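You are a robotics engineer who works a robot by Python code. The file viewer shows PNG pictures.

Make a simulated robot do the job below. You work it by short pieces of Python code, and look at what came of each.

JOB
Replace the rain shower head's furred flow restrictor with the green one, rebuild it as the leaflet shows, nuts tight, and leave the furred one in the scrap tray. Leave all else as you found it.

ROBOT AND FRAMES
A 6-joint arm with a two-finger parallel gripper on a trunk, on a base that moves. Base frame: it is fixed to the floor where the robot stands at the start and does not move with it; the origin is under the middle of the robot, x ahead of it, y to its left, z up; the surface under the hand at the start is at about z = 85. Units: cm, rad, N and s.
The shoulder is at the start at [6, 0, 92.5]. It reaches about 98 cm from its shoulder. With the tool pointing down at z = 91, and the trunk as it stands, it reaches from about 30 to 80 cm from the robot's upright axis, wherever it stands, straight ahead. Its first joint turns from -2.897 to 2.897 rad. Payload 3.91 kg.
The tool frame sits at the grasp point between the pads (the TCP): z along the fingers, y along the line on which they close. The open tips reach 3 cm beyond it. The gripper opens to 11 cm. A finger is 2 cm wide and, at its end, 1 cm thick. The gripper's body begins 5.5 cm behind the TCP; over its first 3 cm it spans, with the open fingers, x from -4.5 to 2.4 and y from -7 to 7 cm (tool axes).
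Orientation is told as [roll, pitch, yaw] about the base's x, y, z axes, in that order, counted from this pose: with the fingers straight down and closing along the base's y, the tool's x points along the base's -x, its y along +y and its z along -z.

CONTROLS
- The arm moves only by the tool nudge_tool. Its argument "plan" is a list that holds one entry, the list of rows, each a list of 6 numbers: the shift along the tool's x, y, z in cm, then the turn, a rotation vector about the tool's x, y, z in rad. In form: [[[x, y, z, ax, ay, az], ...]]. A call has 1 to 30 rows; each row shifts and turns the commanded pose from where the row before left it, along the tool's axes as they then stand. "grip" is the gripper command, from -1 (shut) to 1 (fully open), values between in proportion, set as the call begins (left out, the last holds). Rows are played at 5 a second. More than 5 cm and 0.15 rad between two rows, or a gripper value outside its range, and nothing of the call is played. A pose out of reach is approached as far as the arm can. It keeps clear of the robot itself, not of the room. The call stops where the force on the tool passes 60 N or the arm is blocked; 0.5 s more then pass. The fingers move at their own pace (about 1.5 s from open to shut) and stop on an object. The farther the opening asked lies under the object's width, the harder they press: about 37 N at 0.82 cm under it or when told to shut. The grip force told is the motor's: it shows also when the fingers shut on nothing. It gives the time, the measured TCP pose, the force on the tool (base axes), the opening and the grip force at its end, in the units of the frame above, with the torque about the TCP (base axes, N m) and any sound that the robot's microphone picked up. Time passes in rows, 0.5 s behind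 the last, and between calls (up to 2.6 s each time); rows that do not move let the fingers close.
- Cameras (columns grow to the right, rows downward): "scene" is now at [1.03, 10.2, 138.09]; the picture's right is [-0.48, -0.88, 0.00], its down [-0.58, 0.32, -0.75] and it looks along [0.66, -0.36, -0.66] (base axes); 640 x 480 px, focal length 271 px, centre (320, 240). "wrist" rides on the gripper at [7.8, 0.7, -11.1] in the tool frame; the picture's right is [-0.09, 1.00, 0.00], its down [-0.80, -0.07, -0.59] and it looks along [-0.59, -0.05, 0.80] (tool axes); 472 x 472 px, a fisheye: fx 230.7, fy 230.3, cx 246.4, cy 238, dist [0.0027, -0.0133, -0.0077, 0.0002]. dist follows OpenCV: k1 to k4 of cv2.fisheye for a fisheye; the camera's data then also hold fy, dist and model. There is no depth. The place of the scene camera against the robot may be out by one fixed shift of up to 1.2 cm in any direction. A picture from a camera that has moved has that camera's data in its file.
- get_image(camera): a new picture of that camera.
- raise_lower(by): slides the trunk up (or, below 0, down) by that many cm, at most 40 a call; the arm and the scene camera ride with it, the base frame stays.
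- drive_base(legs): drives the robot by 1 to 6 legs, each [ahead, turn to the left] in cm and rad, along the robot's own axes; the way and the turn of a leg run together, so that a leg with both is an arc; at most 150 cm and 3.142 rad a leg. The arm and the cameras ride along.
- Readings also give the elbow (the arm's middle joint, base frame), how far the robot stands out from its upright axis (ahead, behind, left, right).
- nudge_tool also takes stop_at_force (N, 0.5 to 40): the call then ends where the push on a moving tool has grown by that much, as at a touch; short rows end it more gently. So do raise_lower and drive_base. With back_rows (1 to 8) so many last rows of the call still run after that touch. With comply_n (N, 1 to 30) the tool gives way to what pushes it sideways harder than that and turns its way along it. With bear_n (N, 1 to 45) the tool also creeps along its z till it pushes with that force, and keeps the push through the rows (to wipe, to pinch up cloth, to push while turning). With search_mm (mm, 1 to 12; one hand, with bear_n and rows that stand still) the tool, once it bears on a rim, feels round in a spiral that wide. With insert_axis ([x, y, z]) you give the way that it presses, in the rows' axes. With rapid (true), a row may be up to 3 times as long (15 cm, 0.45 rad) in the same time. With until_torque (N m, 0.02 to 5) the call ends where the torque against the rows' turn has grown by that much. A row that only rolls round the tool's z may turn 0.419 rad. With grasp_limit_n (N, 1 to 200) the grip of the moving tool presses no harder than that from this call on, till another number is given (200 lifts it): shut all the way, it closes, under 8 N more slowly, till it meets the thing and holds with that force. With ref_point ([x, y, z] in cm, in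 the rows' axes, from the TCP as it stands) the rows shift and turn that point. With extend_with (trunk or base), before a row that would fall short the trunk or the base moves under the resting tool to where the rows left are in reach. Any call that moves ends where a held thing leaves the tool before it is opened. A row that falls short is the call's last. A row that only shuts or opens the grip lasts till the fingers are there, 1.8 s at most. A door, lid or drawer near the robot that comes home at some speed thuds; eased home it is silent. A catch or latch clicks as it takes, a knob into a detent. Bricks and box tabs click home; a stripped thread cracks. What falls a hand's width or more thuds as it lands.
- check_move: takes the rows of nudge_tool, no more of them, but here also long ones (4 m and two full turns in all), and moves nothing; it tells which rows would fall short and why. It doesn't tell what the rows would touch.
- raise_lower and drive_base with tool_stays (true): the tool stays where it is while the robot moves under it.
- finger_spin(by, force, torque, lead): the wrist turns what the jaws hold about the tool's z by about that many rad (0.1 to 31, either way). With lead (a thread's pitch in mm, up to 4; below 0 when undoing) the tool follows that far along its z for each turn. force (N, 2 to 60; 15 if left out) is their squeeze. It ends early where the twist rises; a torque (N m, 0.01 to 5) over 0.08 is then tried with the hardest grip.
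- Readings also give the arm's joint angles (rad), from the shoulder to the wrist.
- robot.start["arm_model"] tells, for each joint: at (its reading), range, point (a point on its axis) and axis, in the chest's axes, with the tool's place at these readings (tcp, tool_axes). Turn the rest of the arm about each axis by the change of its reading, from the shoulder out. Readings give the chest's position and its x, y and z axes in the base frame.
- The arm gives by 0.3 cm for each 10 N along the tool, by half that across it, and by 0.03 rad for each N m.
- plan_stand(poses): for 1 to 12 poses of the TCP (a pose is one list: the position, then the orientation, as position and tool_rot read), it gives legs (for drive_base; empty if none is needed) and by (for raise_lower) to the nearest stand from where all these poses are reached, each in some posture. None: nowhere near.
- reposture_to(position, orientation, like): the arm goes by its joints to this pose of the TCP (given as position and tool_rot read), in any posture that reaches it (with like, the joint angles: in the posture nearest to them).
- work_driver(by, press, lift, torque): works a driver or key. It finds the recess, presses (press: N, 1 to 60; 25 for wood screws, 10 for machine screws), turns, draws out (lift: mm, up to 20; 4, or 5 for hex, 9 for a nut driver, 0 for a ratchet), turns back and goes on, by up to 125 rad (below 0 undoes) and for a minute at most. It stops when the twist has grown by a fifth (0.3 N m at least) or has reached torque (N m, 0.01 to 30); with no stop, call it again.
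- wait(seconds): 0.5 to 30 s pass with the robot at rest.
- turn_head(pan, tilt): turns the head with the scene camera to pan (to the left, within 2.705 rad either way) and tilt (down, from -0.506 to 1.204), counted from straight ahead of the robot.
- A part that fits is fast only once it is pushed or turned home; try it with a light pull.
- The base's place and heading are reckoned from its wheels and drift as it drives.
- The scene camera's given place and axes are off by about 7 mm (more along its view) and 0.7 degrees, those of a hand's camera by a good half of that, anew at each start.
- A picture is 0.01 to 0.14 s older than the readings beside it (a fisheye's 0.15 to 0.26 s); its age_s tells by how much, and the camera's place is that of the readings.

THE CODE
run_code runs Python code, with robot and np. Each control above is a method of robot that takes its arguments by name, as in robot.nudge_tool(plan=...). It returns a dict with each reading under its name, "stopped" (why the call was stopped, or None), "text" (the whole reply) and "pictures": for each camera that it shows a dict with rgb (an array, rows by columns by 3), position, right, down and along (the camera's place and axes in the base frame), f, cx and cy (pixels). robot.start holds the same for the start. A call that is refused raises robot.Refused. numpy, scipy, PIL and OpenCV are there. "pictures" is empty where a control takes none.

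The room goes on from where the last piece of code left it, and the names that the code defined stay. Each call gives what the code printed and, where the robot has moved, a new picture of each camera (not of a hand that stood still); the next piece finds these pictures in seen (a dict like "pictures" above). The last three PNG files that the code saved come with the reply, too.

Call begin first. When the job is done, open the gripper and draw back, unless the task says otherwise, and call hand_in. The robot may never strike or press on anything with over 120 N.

Request:
begin()

```text
The code runs in /workdir/runs/start0.
clock: 0.0
position: [26.4, -30.71, 106.71]
tool_rot: [0.0, -0.001, 0.0]
wrist_force: [1.2, 0.1, -0.3]
torque: [0.01, 0.02, 0.0]
width: 11.02
finger_force: 0.1
joint angles: [0.986, -0.093, 0.0, 1.911, 0.0, 1.323, -0.986]
elbow: [6.03, 0.07, 132.71]
trunk travel left (down, up): [-35.0, 26.0]
robot x, y, heading: [0.11, 0.07, 0.0]
stands out: [31.8, 26.0, 26.3, 37.8]
chest position: [-0.02, -0.06, 92.52]
chest axes: [[1.0, 0.0001, 0.0], [-0.0001, 1.0, 0.0], [0.0, 0.0, 1.0]]
head pan, tilt: [-0.504, 0.723]
at 0 s; pictures: scene, wrist
```

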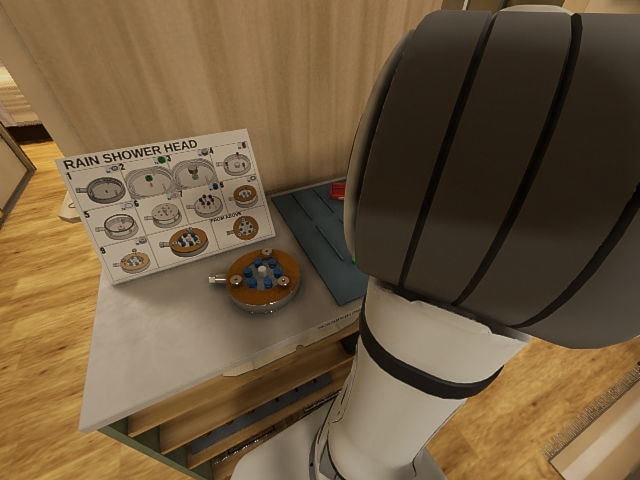

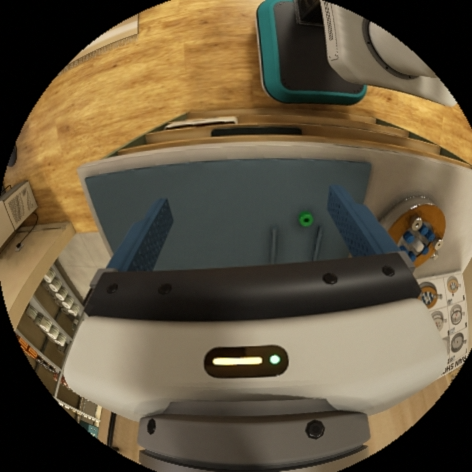

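```python
import numpy as np, cv2
from PIL import Image
s=robot.start
print({k:v for k,v in s.items() if k not in('pictures','text')})
for c,p in s['pictures'].items(): print(c,{k:v for k,v in p.items() if k!='rgb'})
im=s['pictures']['scene']['rgb']
Image.fromarray(im[110:330,40:330]).resize((1450,1100),Image.LANCZOS).save('a.png')
```

```text
{'stopped': None, 'clock': 0.0, 'position': [26.4, -30.71, 106.71], 'tool_rot': [0.0, -0.001, 0.0], 'wrist_force': [1.2, 0.1, -0.3], 'torque': [0.01, 0.02, 0.0], 'width': 11.02, 'finger_force': 0.1, 'joint angles': [0.986, -0.093, 0.0, 1.911, 0.0, 1.323, -0.986], 'elbow': [6.03, 0.07, 132.71], 'trunk travel left (down, up)': [-35.0, 26.0], 'robot x, y, heading': [0.11, 0.07, 0.0], 'stands out': [31.8, 26.0, 26.3, 37.8], 'chest position': [-0.02, -0.06, 92.52], 'chest axes': [[1.0, 0.0001, 0.0], [-0.0001, 1.0, 0.0], [0.0, 0.0, 1.0]], 'head pan, tilt': [-0.504, 0.723], 'arm_model': {'at': [0.98594, -0.09163, 0.0, 1.91114, 0.0, 1.32209, -0.98594], 'range': [[-2.86234, 2.86234], [-1.46608, 2.05949], [0.0, 0.0], [0.03491, 2.56563], [-2.86234, 2.86234], [-2.00713, 2.00713], [-3.00197, 3.00197]], 'point': [[6.0, 0.0, -15.98], [6.0, 0.0, 0.02], [5.39, 0.92, 11.96], [6.06, -0.09, 40.19], [12.91, -10.43, 40.94], [26.37, -30.76, 34.75], [26.37, -30.76, 27.75]], 'axis': [[0.0, 0.0, -1.0], [0.8338, 0.5521, 0.0], [0.0, 0.0, 0.0], [0.8338, 0.5521, 0.0], [0.5351, -0.8081, -0.2462], [0.8338, 0.5521, 0.0], [0.0, 0.0001, -1.0]], 'slides': [False, False, False, False, False, False, False], 'tcp': [26.37, -30.76, 14.25], 'tool_axes': [[-1.0, -0.0001, 0.0], [-0.0001, 1.0, 0.0001], [0.0, 0.0001, -1.0]]}}
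scene {'position': array([  1.03,  10.2 , 138.09]), 'right': array([-0.4837, -0.8752,  0.    ]), 'down': array([-0.5783,  0.3196, -0.7507]), 'along': array([ 0.657 , -0.3631, -0.6607]), 'f': 271.3, 'cx': 320.0, 'cy': 240.0, 'age_s': 0.02}
wrist {'position': array([ 18.64, -30.08, 117.94]), 'right': array([ 8.780e-02,  9.961e-01, -3.000e-04]), 'down': array([ 0.8011, -0.0705,  0.5943]), 'along': array([ 0.592 , -0.0525, -0.8042]), 'f': 230.7, 'cx': 246.4, 'cy': 238.0, 'fy': 230.3, 'dist': array([ 0.0027, -0.0133, -0.0077,  0.0002]), 'model': 'fisheye', 'age_s': 0.211}
at 0 s; pictures: a.png
```

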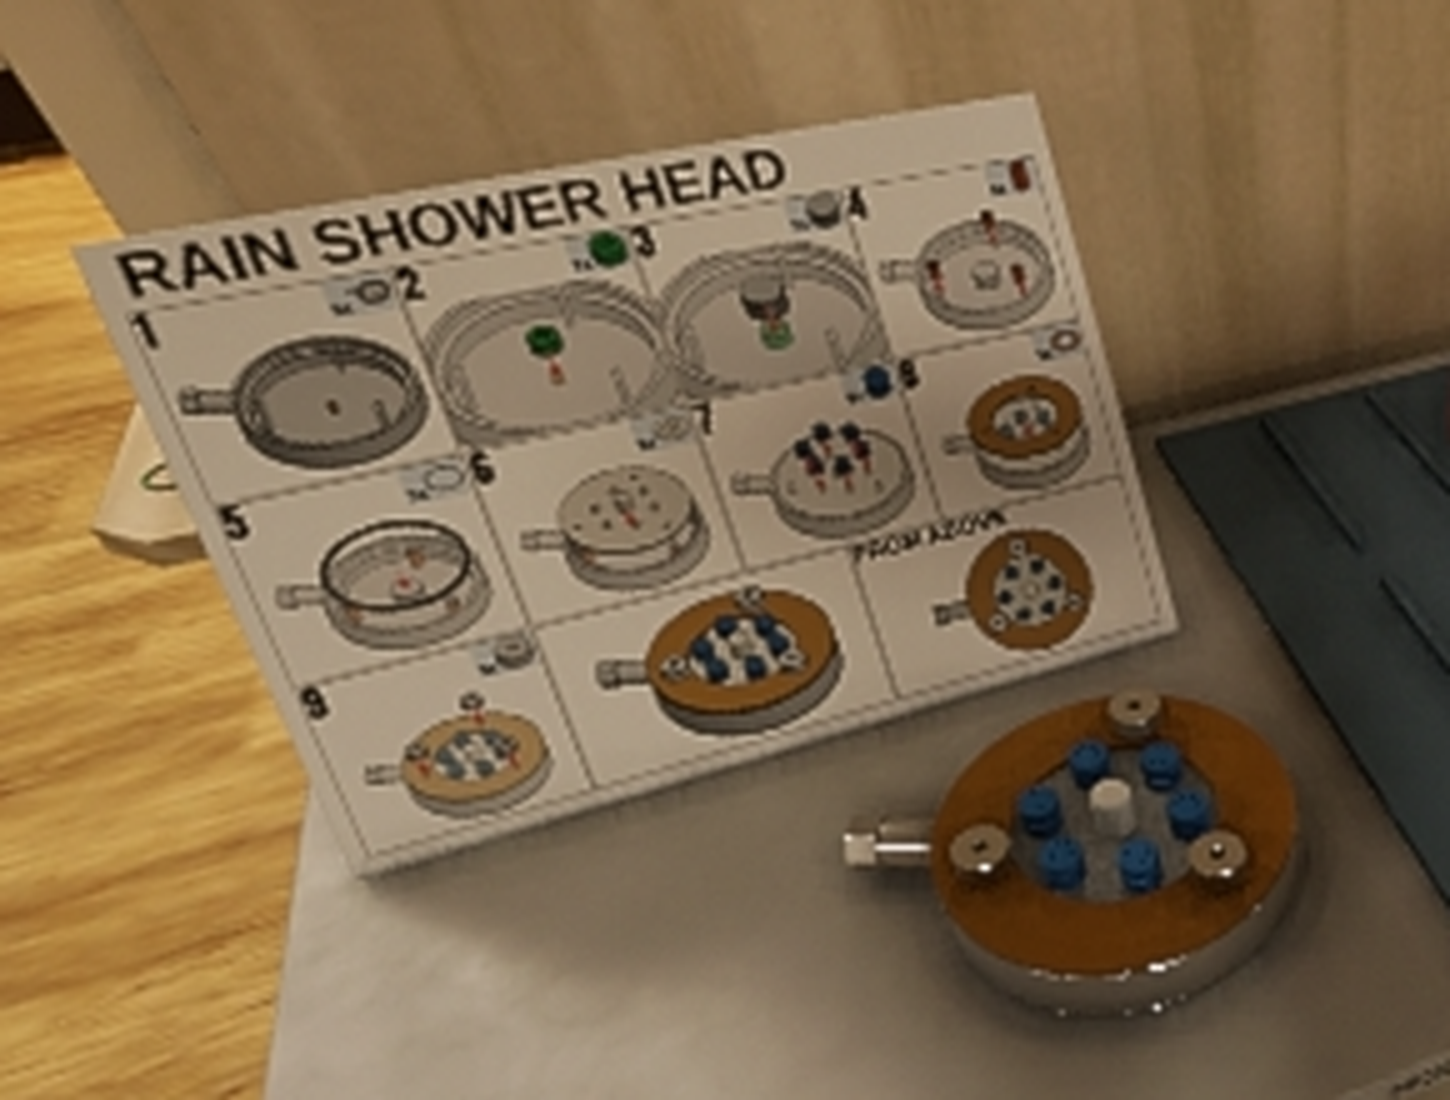

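```python
from scipy.spatial.transform import Rotation as Rot
R0=np.diag([-1.,1,-1])
def RM(rpy): return Rot.from_euler('xyz',rpy).as_matrix()@R0
def RPY(R): return Rot.from_matrix(R@R0.T).as_euler('xyz')
def ray(p,u,v):
    x=(u-p['cx'])/p['f']; y=(v-p['cy'])/p.get('fy',p['f'])
    if p.get('model')=='fisheye':
        td=np.hypot(x,y); k=p['dist']; t=td
        for _ in range(20): t=td/(1+k[0]*t**2+k[1]*t**4+k[2]*t**6+k[3]*t**8)
        s=np.sin(t)/max(td,1e-9); d=np.array([x*s,y*s,np.cos(t)])
    else: d=np.array([x,y,1.])
    d=d[0]*np.array(p['right'])+d[1]*np.array(p['down'])+d[2]*np.array(p['along'])
    return d/np.linalg.norm(d)
def onz(p,u,v,z):
    d=ray(p,u,v); o=np.array(p['position']); return o+d*(z-o[2])/d[2]
def proj(p,P):
    P=np.asarray(P,float); d=P-np.array(p['position'])
    x=d@np.array(p['right']); y=d@np.array(p['down']); z=d@np.array(p['along'])
    if p.get('model')=='fisheye':
        r=np.hypot(x,y); t=np.arctan2(r,z); k=p['dist']
        td=t*(1+k[0]*t**2+k[1]*t**4+k[2]*t**6+k[3]*t**8); s=td/np.maximum(r,1e-9)
        return np.stack([p['cx']+p['f']*x*s,p['cy']+p['fy']*y*s],-1)
    return np.stack([p['cx']+p['f']*x/z,p['cy']+p['f']*y/z],-1)
def tri(obs):
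    A=np.zeros((3,3));b=np.zeros(3)
    for p,u,v in obs:
        d=ray(p,u,v);M=np.eye(3)-np.outer(d,d);A+=M;b+=M@np.array(p['position'])
    X=np.linalg.solve(A,b)
    return X,[np.round(proj(p,X)-[u,v],1) for p,u,v in obs]
def crop(p,x0,y0,x1,y1,name='a.png',S=None):
    im=p['rgb'][y0:y1,x0:x1]
    S=S or max(1,int(1200/max(im.shape[:2])))
    Image.fromarray(cv2.resize(im,None,fx=S,fy=S,interpolation=cv2.INTER_CUBIC)).save(name); return S
def ortho(p,cx,cy,z,half,ppc=None,name=None,grid=1):
    # top view: up = +x, left = +y
    ppc=ppc or 1000/(2*half)
    n=int(2*half*ppc); a=(np.arange(n)+.5)/ppc-half
    X=cx-a[:,None]+0*a[None,:]; Y=cy-a[None,:]+0*a[:,None]
    uv=proj(p,np.stack([X,Y,0*X+z],-1)).astype(np.float32)
    im=cv2.remap(p['rgb'],uv[...,0],uv[...,1],cv2.INTER_CUBIC)
    if grid:
        im=im.copy()
        for x in np.arange(np.ceil((cx-half)/grid)*grid,cx+half,grid):
            r=int((cx+half-x)*ppc); cv2.line(im,(0,r),(12,r),(255,255,0),1); cv2.putText(im,'%g'%round(x,2),(14,r+4),0,.4,(255,255,0),1)
            for y in np.arange(np.ceil((cy-half)/grid)*grid,cy+half,grid):
                c=int((cy+half-y)*ppc); cv2.circle(im,(c,r),1,(255,255,0),-1)
        for y in np.arange(np.ceil((cy-half)/grid)*grid,cy+half,grid):
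            c=int((cy+half-y)*ppc); cv2.line(im,(c,0),(c,12),(255,255,0),1); cv2.putText(im,'%g'%round(y,2),(c-8,24),0,.4,(255,255,0),1)
    if name: Image.fromarray(im).save(name)
    return im
sc=s['pictures']['scene']; w=s['pictures']['wrist']
print('head',onz(sc,263,272,89))
for n,uv in dict(leafBL=(113,285),leafBR=(276,236),tabFL=(80,432),matBL=(272,197),matFL=(339,305),red=(337,190),green=(353,262)).items(): print(n,onz(sc,*uv,85).round(1))
for n,uv in dict(green=(306,219),matNL=(371,162),matNR=(84,177)).items(): print(n,onz(w,*uv,85.3).round(1))
ortho(w,38,-25,85,35,name='a.png',grid=5)
r=robot.get_image(camera='wrist'); print(r.keys()); print(r['text'])
```

```text
head [46.26542295  0.92746207 89.        ]
leafBL [63.9 34.4 85. ]
leafBR [61.8 -8.3 85. ]
tabFL [31.1 38.6 85. ]
matBL [ 82.8 -15.2  85. ]
matFL [ 31.6 -11.8  85. ]
red [ 75.6 -38.3  85. ]
green [ 41.6 -22.4  85. ]
green [ 39.6 -21.8  85.3]
matNL [ 29.4 -11.1  85.3]
matNR [ 26.8 -59.7  85.3]
dict_keys(['stopped', 'text', 'taken', 'pictures'])
taken
at 0 s; pictures: a.png
```

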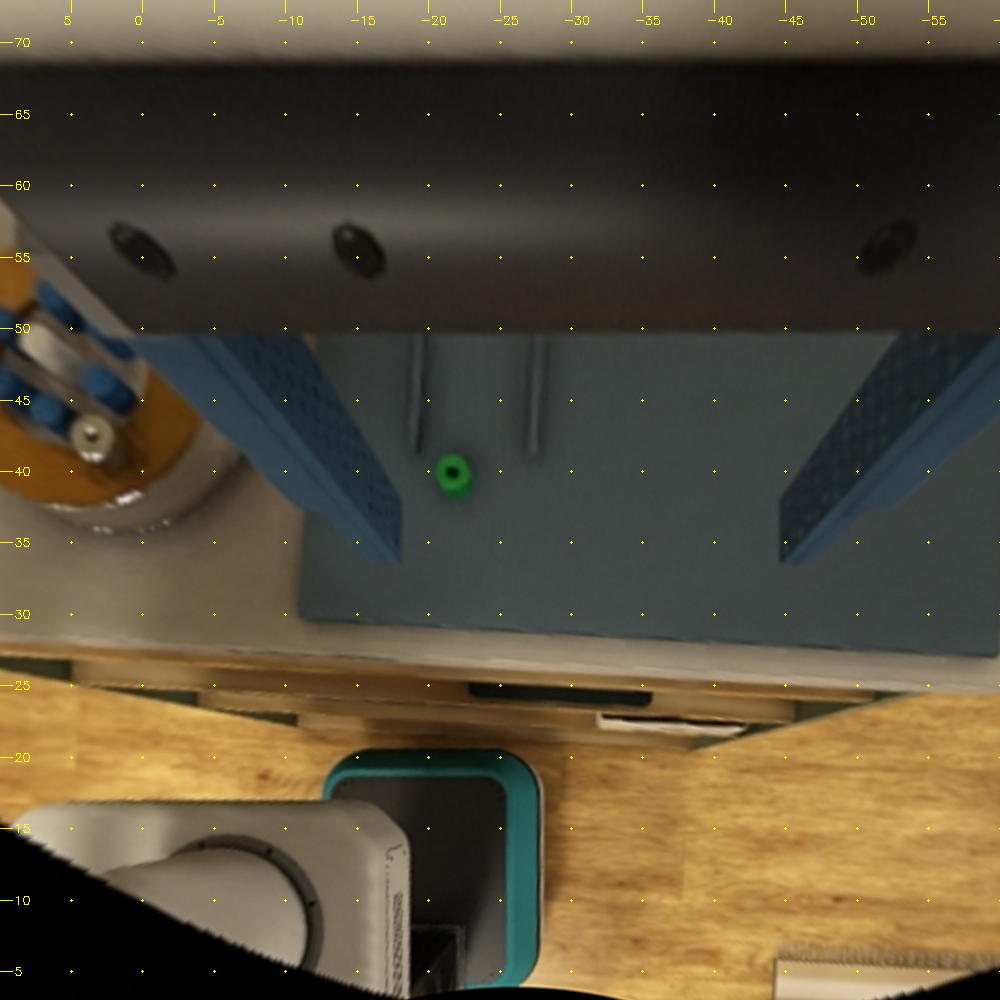

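```python
ST={'r':robot.start}
def upd(r):
    if 'position' in r: ST['r']=r
    return r
def pos(): return np.array(ST['r']['position'],float)
def rot(): return RM(ST['r']['tool_rot'])
def brief(r=None,tag=''):
    r=r or ST['r']
    print(tag,'p',r['position'],'rot',r['tool_rot'],'F',r['wrist_force'],'T',r['torque'],'w',r['width'],'ff',r['finger_force'],'stop',r['stopped'],{k:r[k] for k in r if 'sound' in k or 'mean' in k})
def rows_to(P,R=None,step=4.,astep=.14,p0=None,Rs=None,nmin=1):
    p0=pos() if p0 is None else p0; Rs=rot() if Rs is None else Rs
    R=Rs if R is None else R
    P=np.asarray(P,float)
    rv=Rot.from_matrix(Rs.T@R).as_rotvec()
    n=int(max(nmin,np.ceil(np.linalg.norm(P-p0)/step),np.ceil(np.linalg.norm(rv)/astep)))
    rows=[];Rc=Rs.copy()
    for i in range(n):
        rows.append([*(Rc.T@((P-p0)/n)),*(rv/n)]); Rc=Rc@Rot.from_rotvec(rv/n).as_matrix()
    return [[float(v) for v in r] for r in rows]
def nudge(rows,**kw): return upd(robot.nudge_tool(plan=[rows],**kw))
def go(P,rpy=None,step=4.,astep=.14,v=True,**kw):
    R=None if rpy is None else (rpy if np.ndim(rpy)==2 else RM(rpy))
    rows=rows_to(P,R,step,astep)
    for i in range(0,len(rows),30):
        r=nudge(rows[i:i+30],**kw)
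        if r['stopped']: break
    if v or r['stopped']: brief(r)
    return r
def img(c='wrist'): return robot.get_image(camera=c)['pictures'][c]
r=go([58,-35,115],[0,0,0]); print(r['text'])
w1=img(); ortho(w1,55,-30,85,35,name='a.png',grid=5)
```

```text
p [58.01, -35.01, 115.09] rot [0.0, 0.001, 0.0] F [-0.5, 0.8, -0.1] T [-0.01, -0.02, 0.0] w 11.02 ff 0.1 stop None {}
clock: 2.3
position: [58.01, -35.01, 115.09]
tool_rot: [0.0, 0.001, 0.0]
wrist_force: [-0.5, 0.8, -0.1]
torque: [-0.01, -0.02, 0.0]
width: 11.02
finger_force: 0.1
joint angles: [0.593, 0.696, 0.0, 0.569, -0.002, 1.878, -0.593]
elbow: [29.64, -15.9, 120.4]
joints allow a turn about the tool's z of: [3.491, -2.269]
trunk travel left (down, up): [-35.0, 26.0]
robot x, y, heading: [0.1, 0.07, 0.0]
stands out: [63.4, 26.0, 26.3, 42.0]
chest position: [-0.03, -0.06, 92.53]
chest axes: [[1.0, 0.0, 0.0001], [0.0, 1.0, 0.0], [-0.0001, 0.0, 1.0]]
head pan, tilt: [-0.504, 0.723]
at 2 s; pictures: scene, wrist, a.png
```

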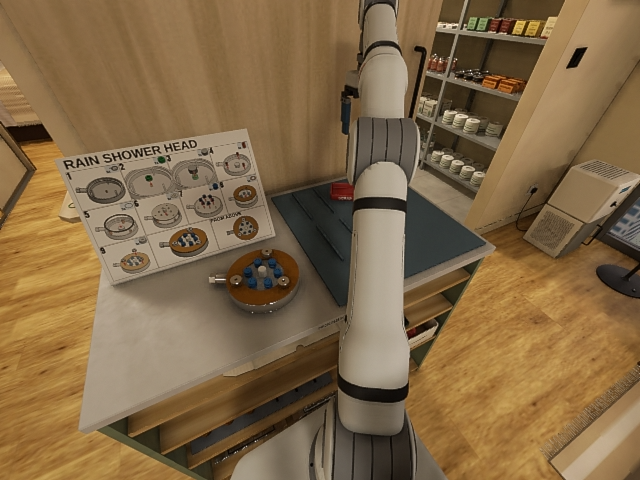

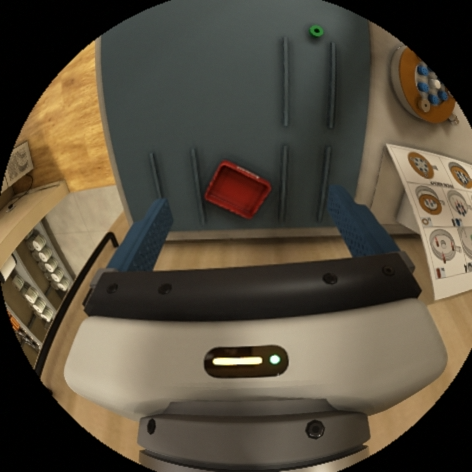

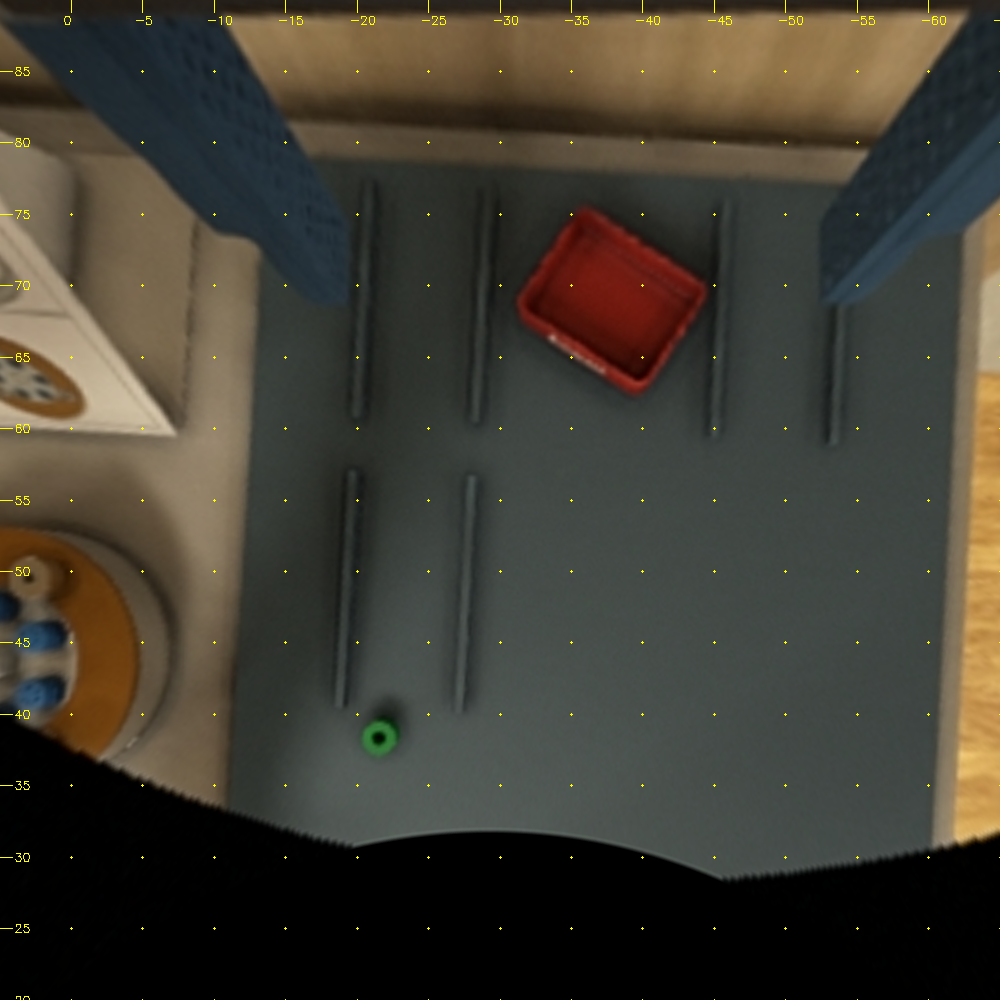

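```python
print(tri([(sc,247,129),(w1,436,299)]))
print(tri([(sc,276,236),(w1,385,143)]))
print(tri([(w,306,219),(w1,316.5,31)]))
print(tri([(w,306,219),(w1,316.5,31),(sc,353,262)]))
rows=rows_to([50,5,112],RM([0,-0.9,0]))
print(robot.check_move(plan=[rows])['text'])
```

```text
(array([ 74.46695331,  -8.4655487 , 112.21210367]), [array([0.8, 1.9]), array([1.1, 2.9])])
(array([59.53681115, -7.95975051, 86.45144509]), [array([1.5, 1. ]), array([1.7, 2.1])])
(array([ 38.87986937, -21.99959475,  86.36886744]), [array([0.3, 0. ]), array([-0.3, -0. ])])
(array([ 39.33903775, -21.77627155,  86.60546182]), [array([1.8, 3.1]), array([1.6, 2.1]), array([3.2, 2. ])])
every row is in reach
at 2 s; pictures: scene, wrist
```

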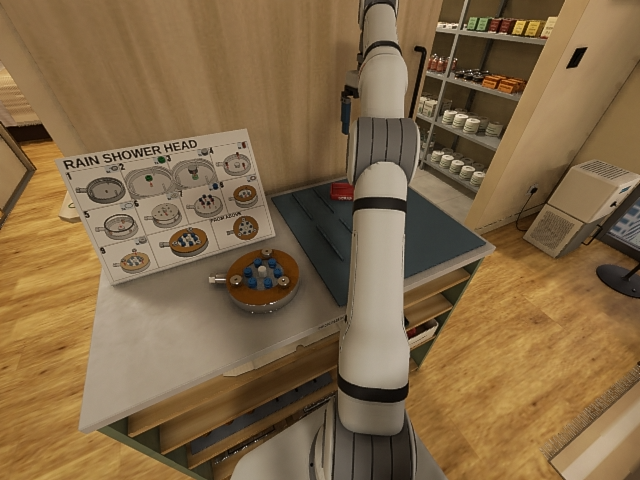

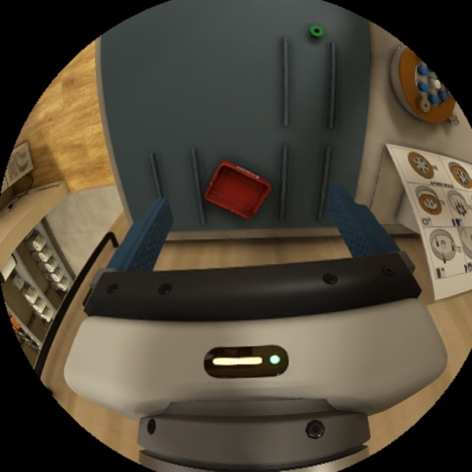

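```python
go([54,-20,116],[0,-0.6,0])
go([60,3,113],[0,-0.9,0])
L1=img()
def planeview(p,O,U,V,w,h,ppc,name=None):
    a=(np.arange(int(w*ppc))+.5)/ppc; b=(np.arange(int(h*ppc))+.5)/ppc
    P=np.array(O)+a[None,:,None]*np.array(U)+b[:,None,None]*np.array(V)
    uv=proj(p,P).astype(np.float32)
    im=cv2.remap(p['rgb'],uv[...,0],uv[...,1],cv2.INTER_CUBIC)
    if name: Image.fromarray(im).save(name)
    return im
U=np.array([-0.05,-1,0]);U/=np.linalg.norm(U)
V=np.array([-14.5,0.7,-26]);V/=np.linalg.norm(V)
O=np.array([74.5,-8.5,112])-43*U-V
planeview(L1,O,U,V,45,32,30,'a.png')
```

```text
p [53.89, -20.13, 115.76] rot [0.001, -0.6, -0.001] F [0.7, -0.9, 0.7] T [-0.03, 0.0, -0.01] w 11.02 ff 0.1 stop None {}
 p [60.07, 3.12, 113.18] rot [-0.001, -0.897, 0.001] F [0.0, -0.7, -0.3] T [0.01, 0.01, -0.04] w 11.02 ff 0.0 stop None {}
at 6 s; pictures: scene, wrist, a.png
```

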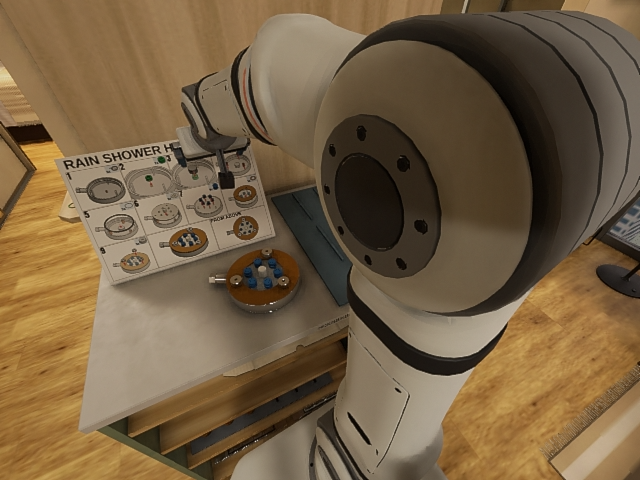

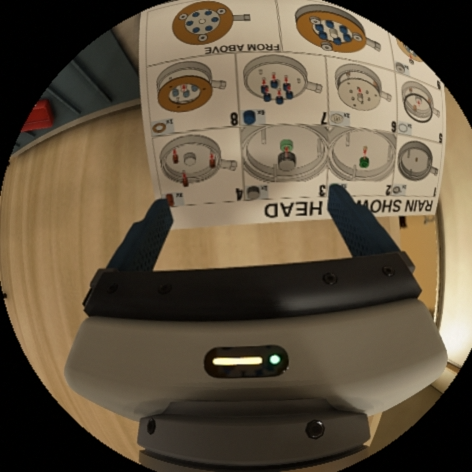

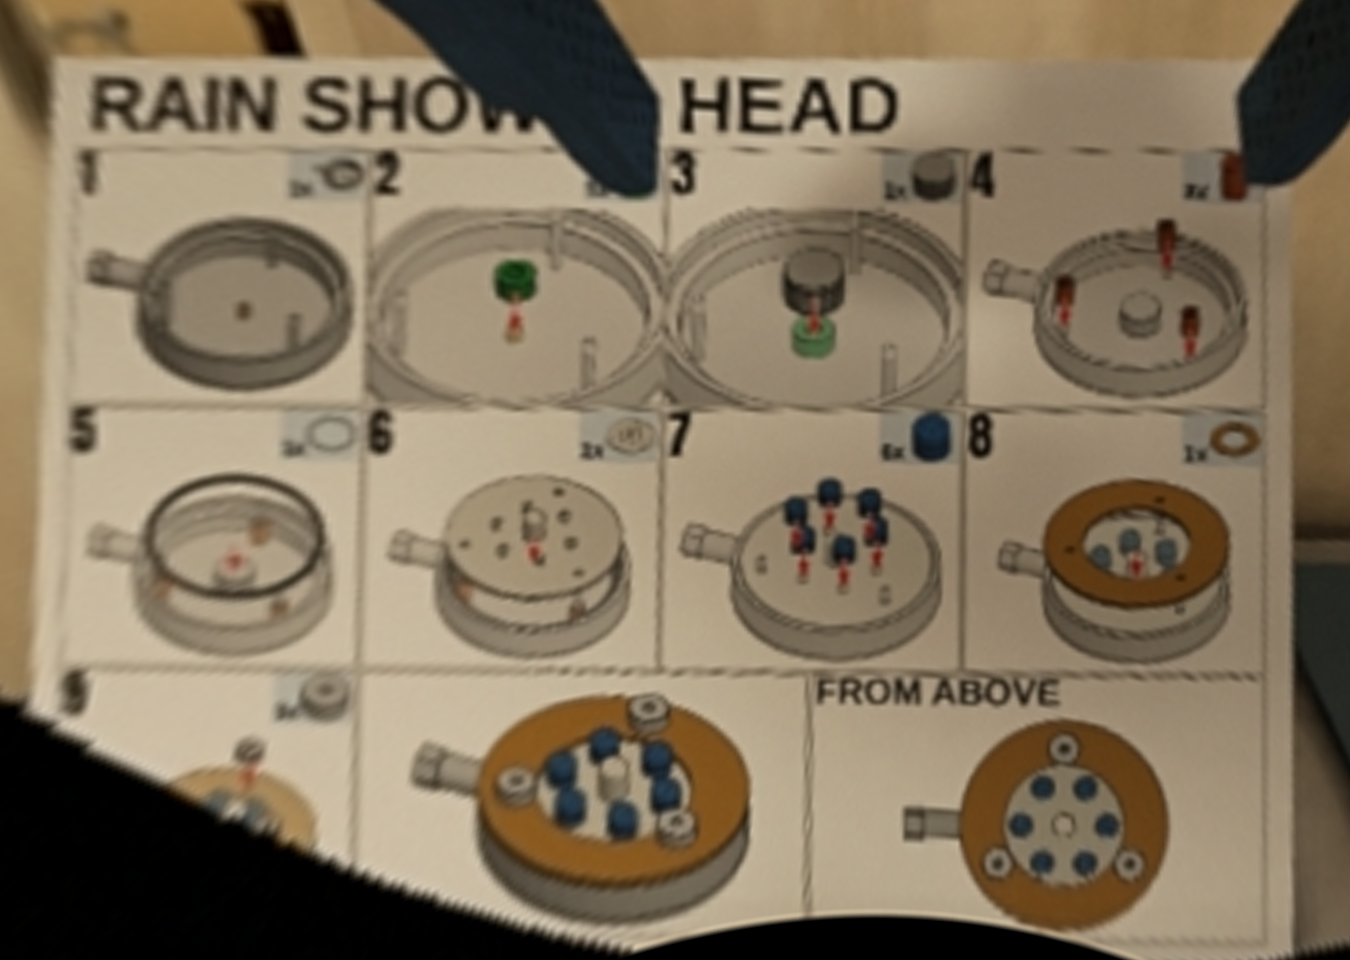

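```python
go([66.5,14,111],[0,-0.9,0])
L2=img()
planeview(L2,O+4*U+3*V,U,V,38,20,40,'a.png')
go([62,14,103],[0,-0.9,0])
L3=img()
planeview(L3,O+1*U+12*V,U,V,42,20,36,'b.png')
```

```text
p [66.4, 13.96, 111.18] rot [-0.006, -0.902, 0.003] F [-0.6, 0.0, 0.2] T [0.0, 0.02, 0.02] w 11.02 ff 0.1 stop None {}
 p [61.96, 14.11, 102.67] rot [0.0, -0.899, 0.0] F [0.0, 0.7, -0.2] T [-0.05, -0.01, -0.01] w 11.02 ff 0.1 stop None {}
at 8 s; pictures: scene, wrist, a.png, b.png
```

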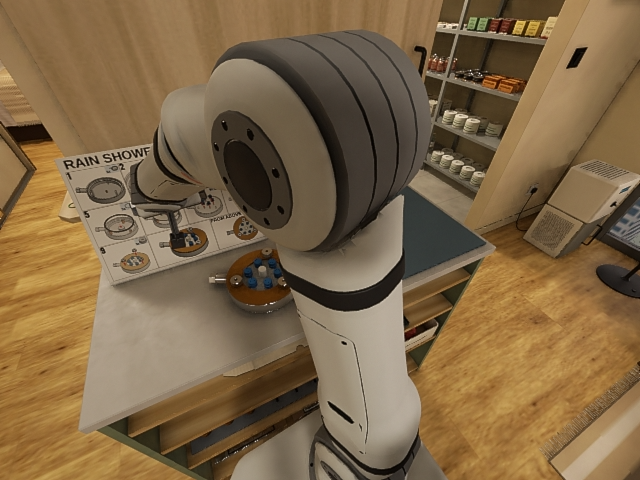

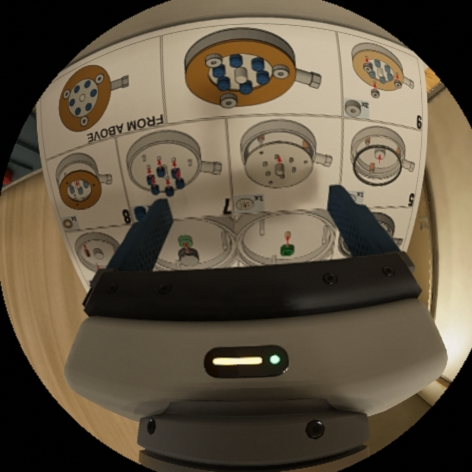

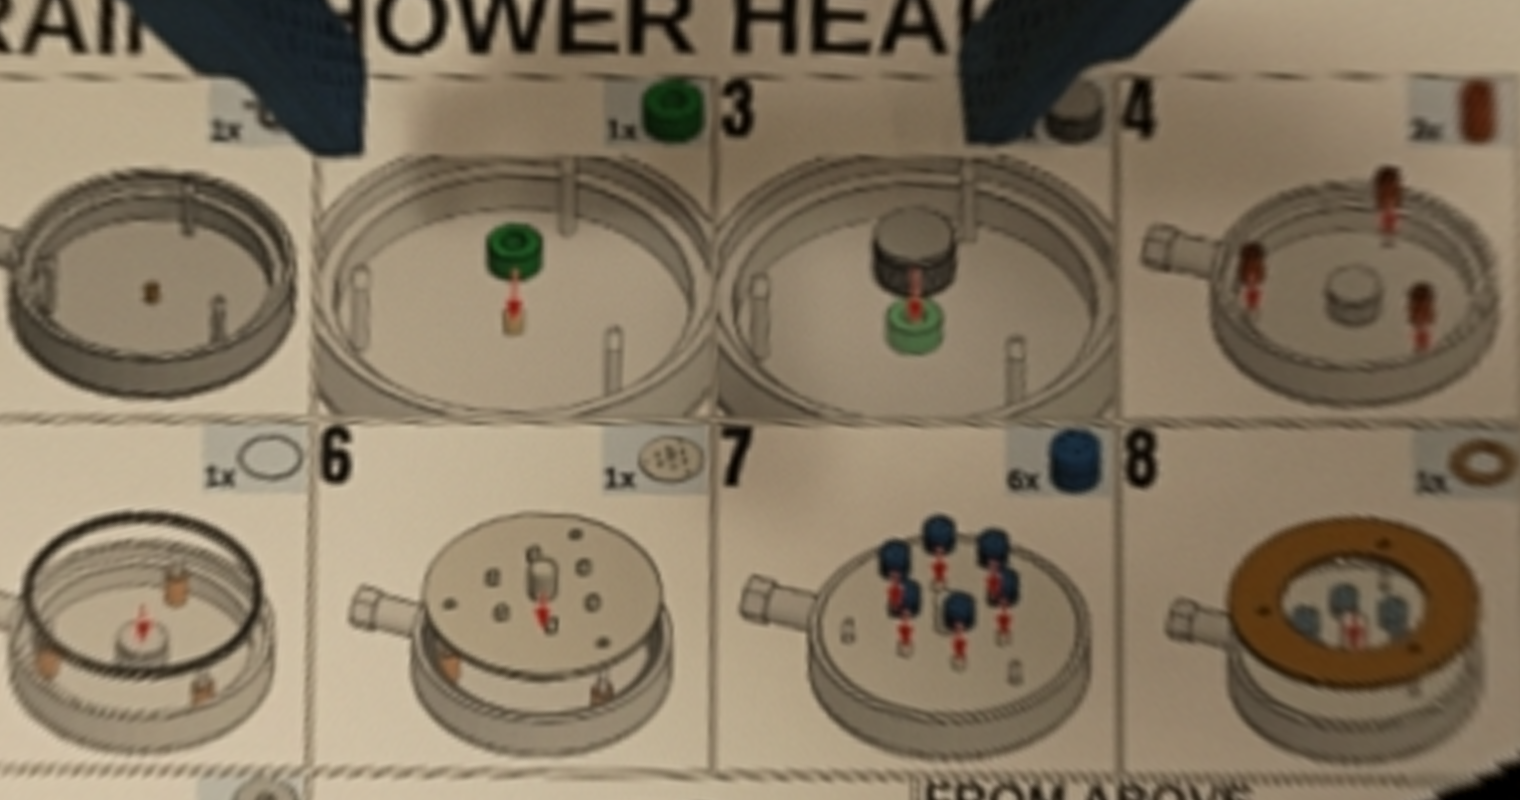

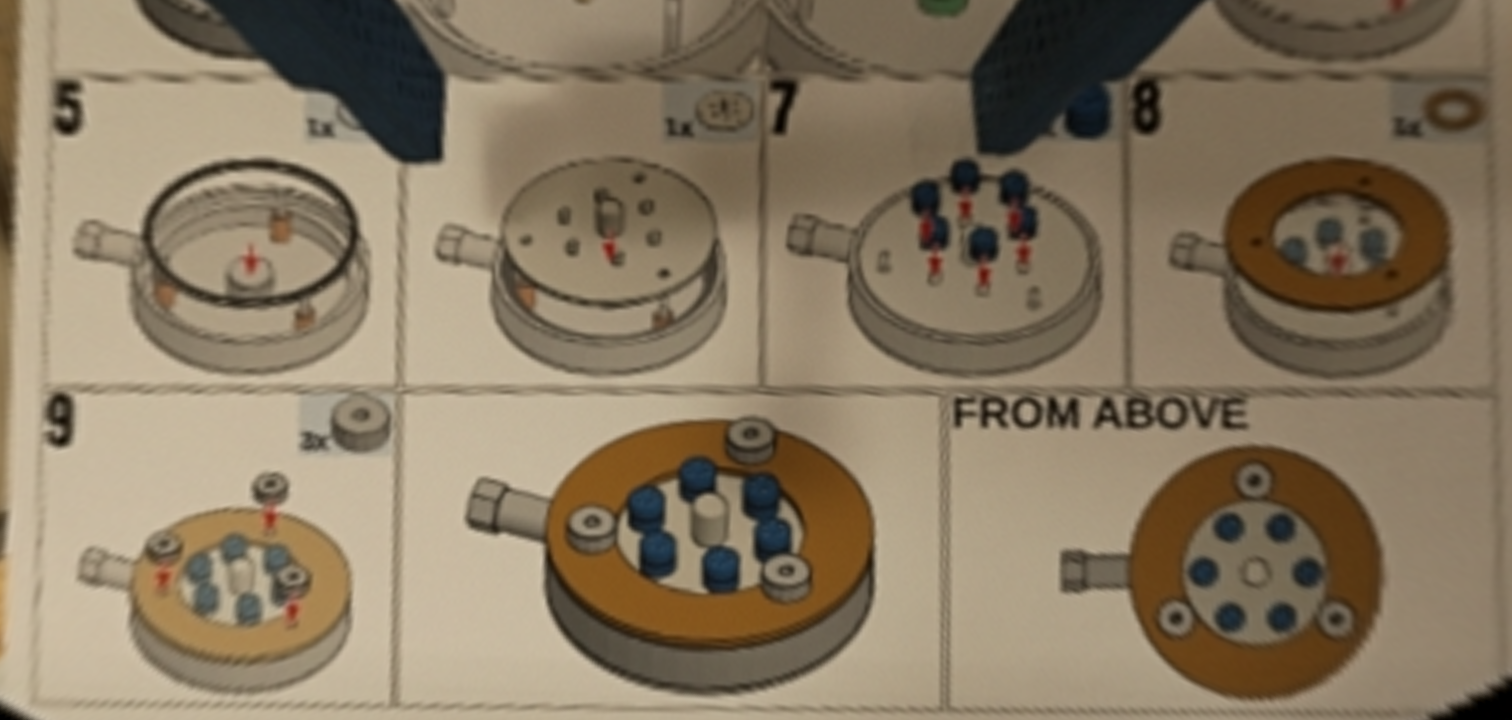

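```python
go([52,8,110],[0,-0.6,0])
go([48,1,102],[0,0,0])
for i in range(2):
    r=upd(robot.wait(seconds=0.5)); brief(r)
r=nudge([[0]*6]*2); brief(r); print(r['text'])
H1=img()
ortho(H1,45,1,90,12,name='a.png')
crop(H1,120,20,380,260,'b.png')
```

```text
p [52.13, 7.94, 110.02] rot [0.007, -0.604, -0.001] F [0.8, -0.1, 0.4] T [0.01, 0.01, 0.02] w 11.02 ff 0.0 stop None {}
 p [47.87, 0.81, 102.12] rot [-0.001, -0.001, 0.003] F [0.0, 1.3, -0.1] T [0.02, -0.02, -0.04] w 11.02 ff 0.1 stop None {}
 p [47.9, 0.81, 102.14] rot [-0.001, -0.003, 0.001] F [0.2, -0.6, -0.4] T [0.0, 0.02, 0.0] w 11.02 ff 0.1 stop None {'mean force': [-0.02, -0.2, -0.28]}
 p [47.9, 0.81, 102.14] rot [-0.001, -0.003, 0.001] F [0.2, 0.1, -0.6] T [-0.01, -0.01, -0.01] w 11.02 ff 0.0 stop None {'mean force': [-0.34, -0.17, -0.1]}
 p [47.9, 0.81, 102.14] rot [-0.001, -0.003, 0.001] F [-0.6, -1.2, 0.0] T [0.03, 0.0, -0.02] w 11.02 ff 0.1 stop None {'mean force': [-0.08, -0.09, -0.21]}
clock: 12.1
position: [47.9, 0.81, 102.14]
tool_rot: [-0.001, -0.003, 0.001]
wrist_force: [-0.6, -1.2, 0.0]
mean force: [-0.08, -0.09, -0.21]
torque: [0.03, 0.0, -0.02]
width: 11.02
finger_force: 0.1
joint angles: [-0.023, 0.056, 0.0, 1.88, -0.002, 1.204, 0.023]
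elbow: [11.92, -0.13, 132.23]
joints allow a turn about the tool's z of: [2.967, -2.967]
trunk travel left (down, up): [-35.0, 26.0]
robot x, y, heading: [0.11, 0.07, 0.0]
stands out: [52.4, 26.0, 26.3, 26.3]
chest position: [-0.01, -0.06, 92.52]
chest axes: [[1.0, 0.0, -0.0001], [0.0, 1.0, 0.0], [0.0001, 0.0, 1.0]]
head pan, tilt: [-0.504, 0.723]
at 12 s; pictures: scene, wrist, a.png, b.png
```

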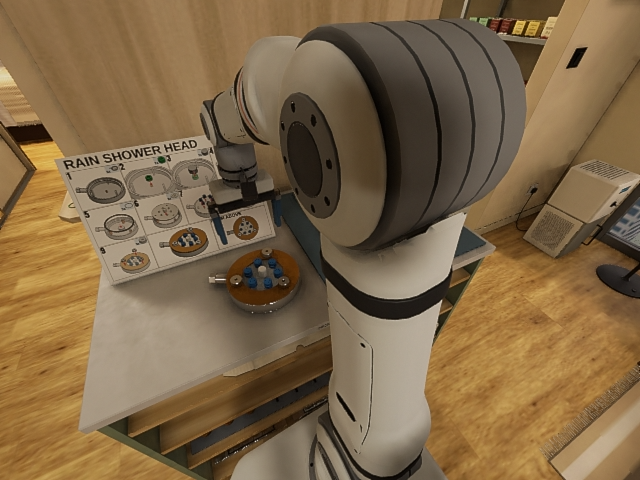

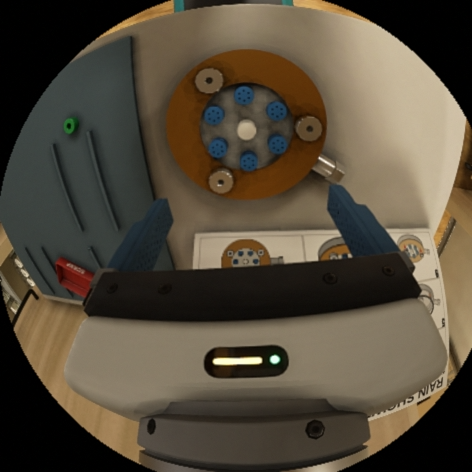

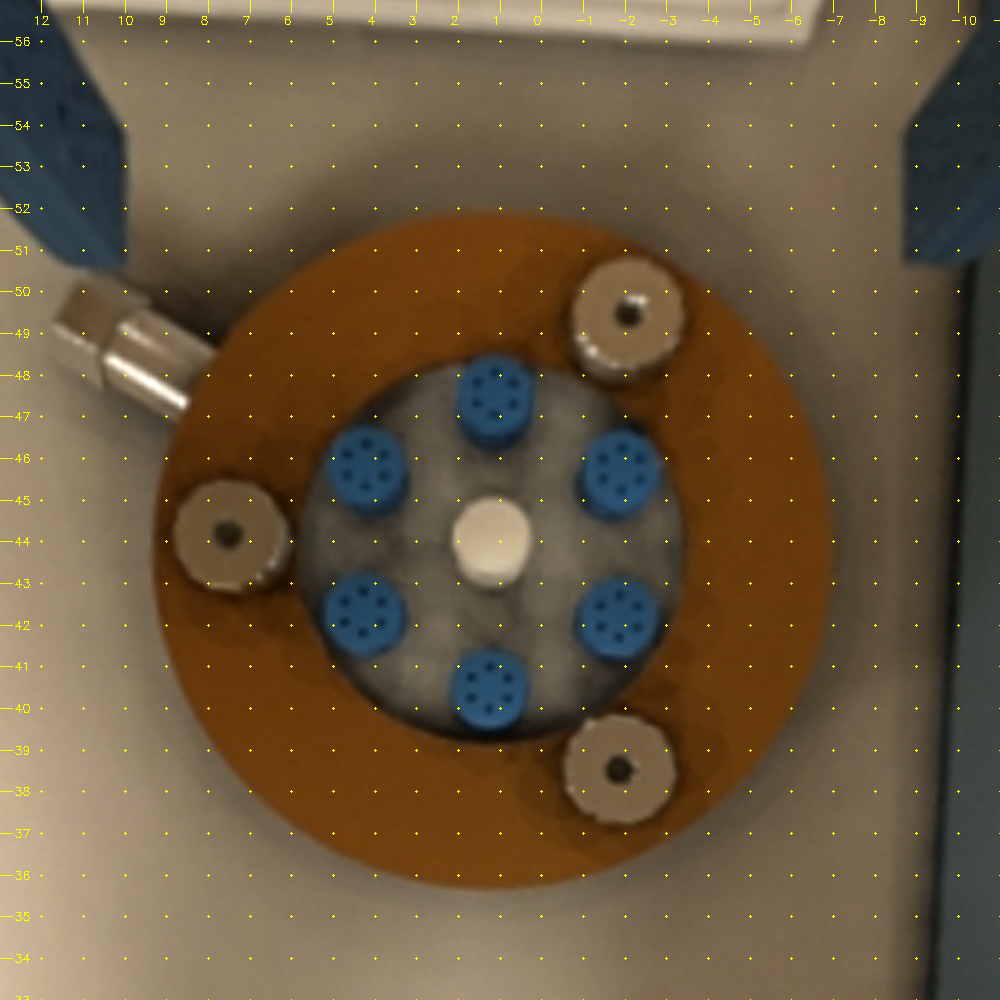

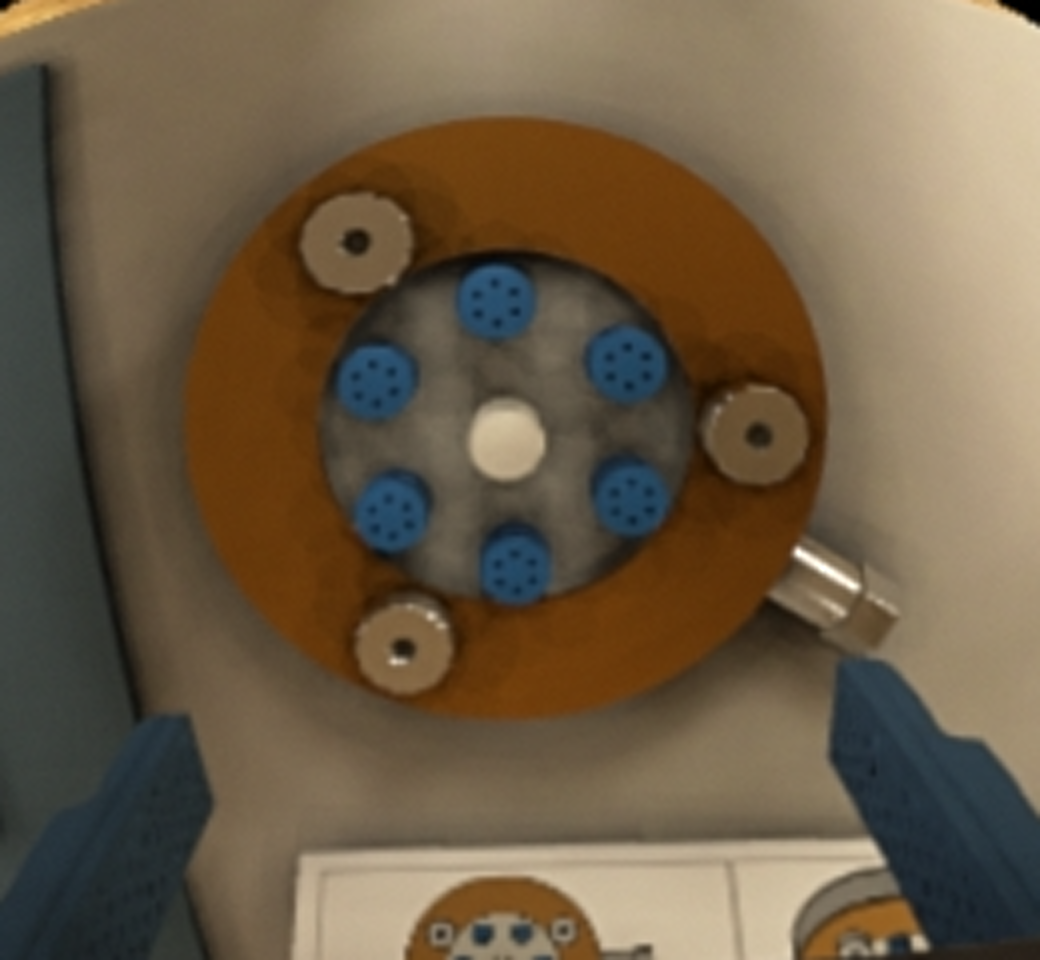

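```python
def still(n=2,**kw): return nudge([[0]*6]*n,**kw)
def snap():
    r=still(1); p=img(); p['tp']=pos(); p['tR']=rot(); return p
views=[]
H1['tp']=pos();H1['tR']=rot();views.append(H1)
C=np.array([44,1.2,0])
def lookpose(yaw,z,fwd,side=0,pitch=0):
    R=Rot.from_euler('z',yaw).as_matrix()
    P=C+R@np.array([fwd,side,0]); P[2]=z
    return P,R@RM([0,pitch,0])
for a in [(0,98,1,0),(0,98,7,0),(0,100,3,5),(0.8,99,3,0),(1.57,98,1,0),(1.57,99,6,-3),(0.8,106,4,3),(-0.8,99,3,0),(-1.57,98,1,0),(-1.57,99,6,3),(-2.3,100,3,0),(-0.8,106,4,-3),(0,99,2,0,-0.45),(0,100,4,-4,0.3)]:
    P,R=lookpose(*a); r=go(P,R,v=False); views.append(snap()); print(a,ST['r']['position'],ST['r']['tool_rot'],ST['r']['chest position'])
tiles=[cv2.resize(v['rgb'][:280],None,fx=.8,fy=.8,interpolation=cv2.INTER_AREA) for v in views]+[np.zeros((224,378,3),np.uint8)]
Image.fromarray(np.vstack([np.hstack(tiles[i*4:i*4+4]) for i in range(4)])).save('a.png')
```

```text
(0, 98, 1, 0) [45.16, 1.37, 97.98] [0.003, 0.003, -0.002] [-0.02, -0.06, 92.52]
(0, 98, 7, 0) [50.97, 1.04, 98.0] [-0.003, 0.001, 0.0] [-0.02, -0.06, 92.52]
(0, 100, 3, 5) [46.85, 6.32, 99.97] [-0.005, 0.001, -0.002] [-0.02, -0.06, 92.52]
(0.8, 99, 3, 0) [46.03, 3.35, 98.9] [0.0, -0.004, 0.802] [-0.01, -0.06, 92.52]
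(1.57, 98, 1, 0) [44.21, 2.13, 98.05] [0.004, -0.004, 1.569] [-0.02, -0.06, 92.52]
(1.57, 99, 6, -3) [47.07, 7.33, 99.05] [-0.005, 0.003, 1.569] [-0.02, -0.06, 92.52]
(0.8, 106, 4, 3) [44.45, 5.93, 105.92] [0.0, 0.0, 0.805] [-0.02, -0.06, 92.52]
(-0.8, 99, 3, 0) [46.06, -0.79, 98.86] [-0.002, 0.002, -0.807] [-0.01, -0.06, 92.52]
(-1.57, 98, 1, 0) [44.04, 0.2, 98.06] [-0.005, 0.001, -1.567] [-0.01, -0.06, 92.52]
(-1.57, 99, 6, 3) [47.11, -4.79, 99.1] [0.001, -0.004, -1.566] [-0.01, -0.06, 92.52]
(-2.3, 100, 3, 0) [41.98, -0.93, 99.95] [0.003, 0.002, -2.303] [-0.02, -0.06, 92.52]
(-0.8, 106, 4, -3) [44.6, -3.85, 106.04] [0.001, 0.004, -0.8] [-0.02, -0.06, 92.52]
(0, 99, 2, 0, -0.45) [45.98, 1.2, 99.06] [-0.003, -0.453, 0.004] [-0.02, -0.06, 92.52]
(0, 100, 4, -4, 0.3) [48.01, -2.81, 100.0] [0.003, 0.297, 0.003] [-0.01, -0.06, 92.52]
at 38 s; pictures: scene, wrist, a.png
```

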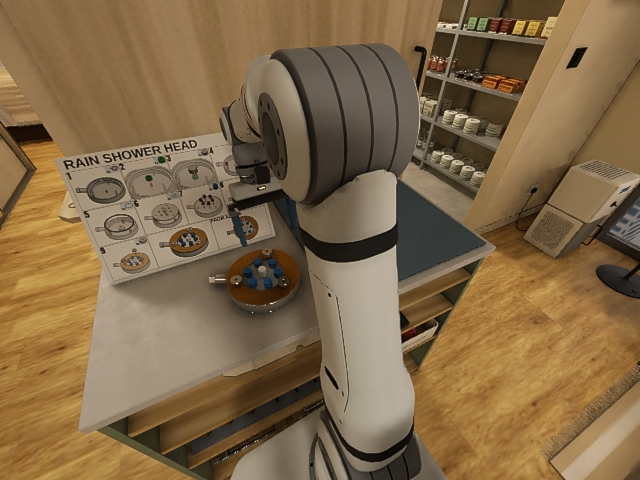

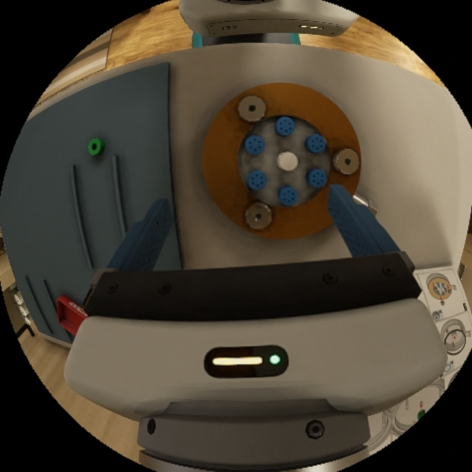

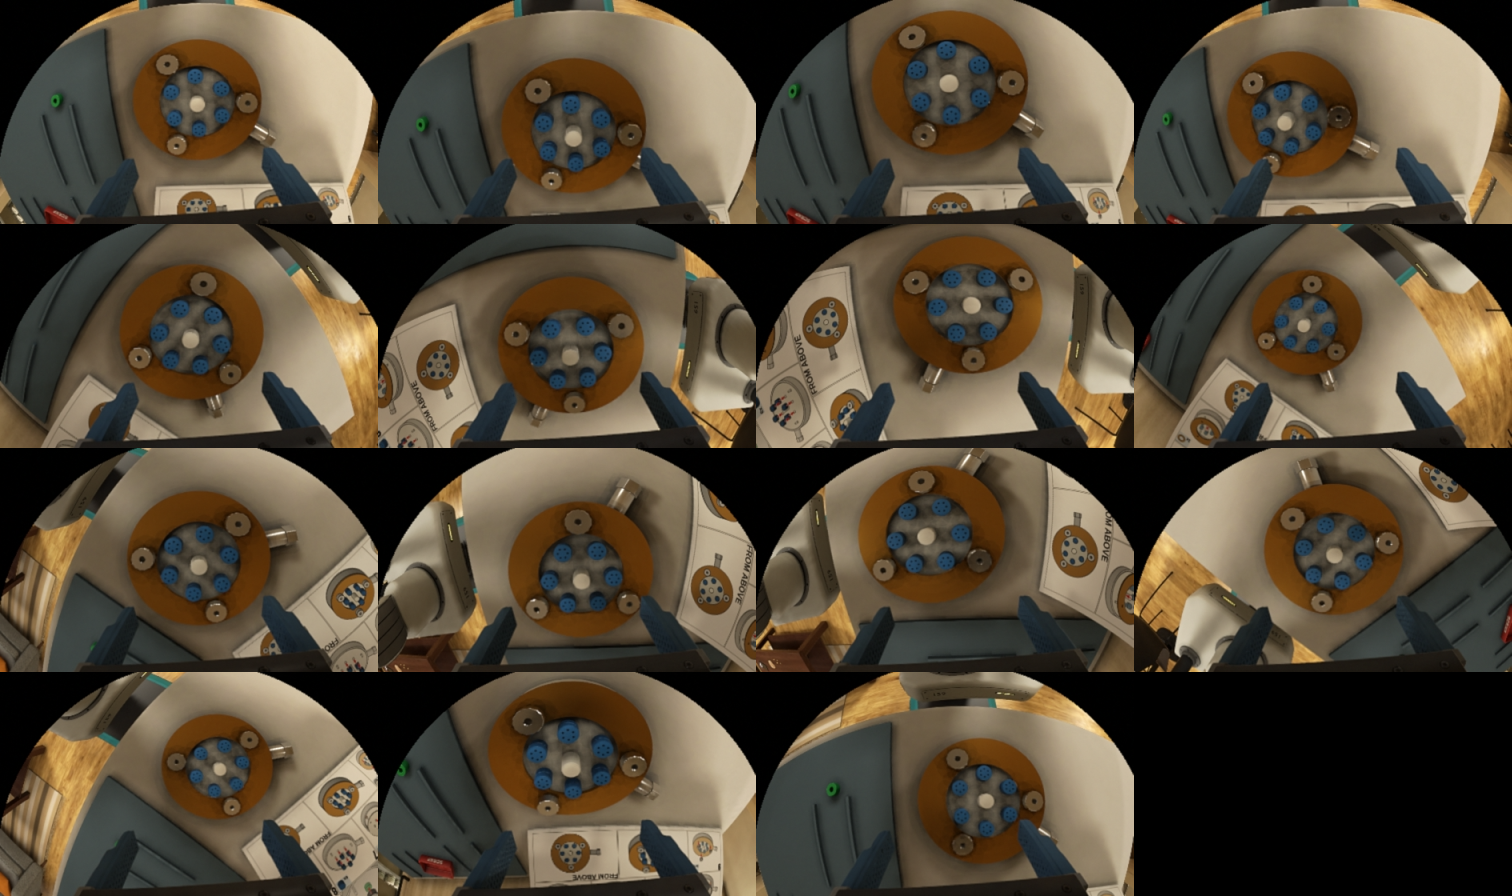

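```python
from scipy.optimize import least_squares
from scipy import ndimage as ndi
def gray(im): return im.astype(np.float32).mean(2)
def dog(g,s1,s2): return cv2.GaussianBlur(g,(0,0),s1)-cv2.GaussianBlur(g,(0,0),s2)
# first estimate of features from H1 at z=90
F0={'n0':(47.5,1.1),'n1':(45.85,4.25),'n2':(42.3,4.27),'n3':(40.45,1.25),'n4':(42.2,-1.85),'n5':(45.65,-1.95),'A':(44.17,7.5),'B':(49.43,-2.1),'C':(38.55,-1.87)}
F={k:np.array([*v,90.]) for k,v in F0.items()}
tiles=[ortho(v,44,1.2,90,9,ppc=20,grid=0) for v in views]+[np.zeros((360,360,3),np.uint8)]
Image.fromarray(np.vstack([np.hstack(tiles[i*4:i*4+4]) for i in range(4)])).save('a.png')
for v in views[:4]:
    print(np.round(v['tR'].T@(v['position']-v['tp']),3),np.round(v['tR'].T@v['along'],4),np.round(v['tR'].T@v['right'],4))
```

```text
[  7.786   0.797 -11.084] [-0.5919 -0.0537  0.8042] [-0.0881  0.996   0.0016]
[  7.854   0.588 -11.085] [-0.5914 -0.0503  0.8048] [-8.570e-02  9.963e-01 -7.000e-04]
[  7.831   0.656 -11.174] [-0.593  -0.051   0.8036] [-0.0873  0.9962 -0.0012]
[  7.673   0.679 -11.226] [-0.5937 -0.049   0.8033] [-0.0854  0.9963 -0.0024]
at 38 s; pictures: a.png
```

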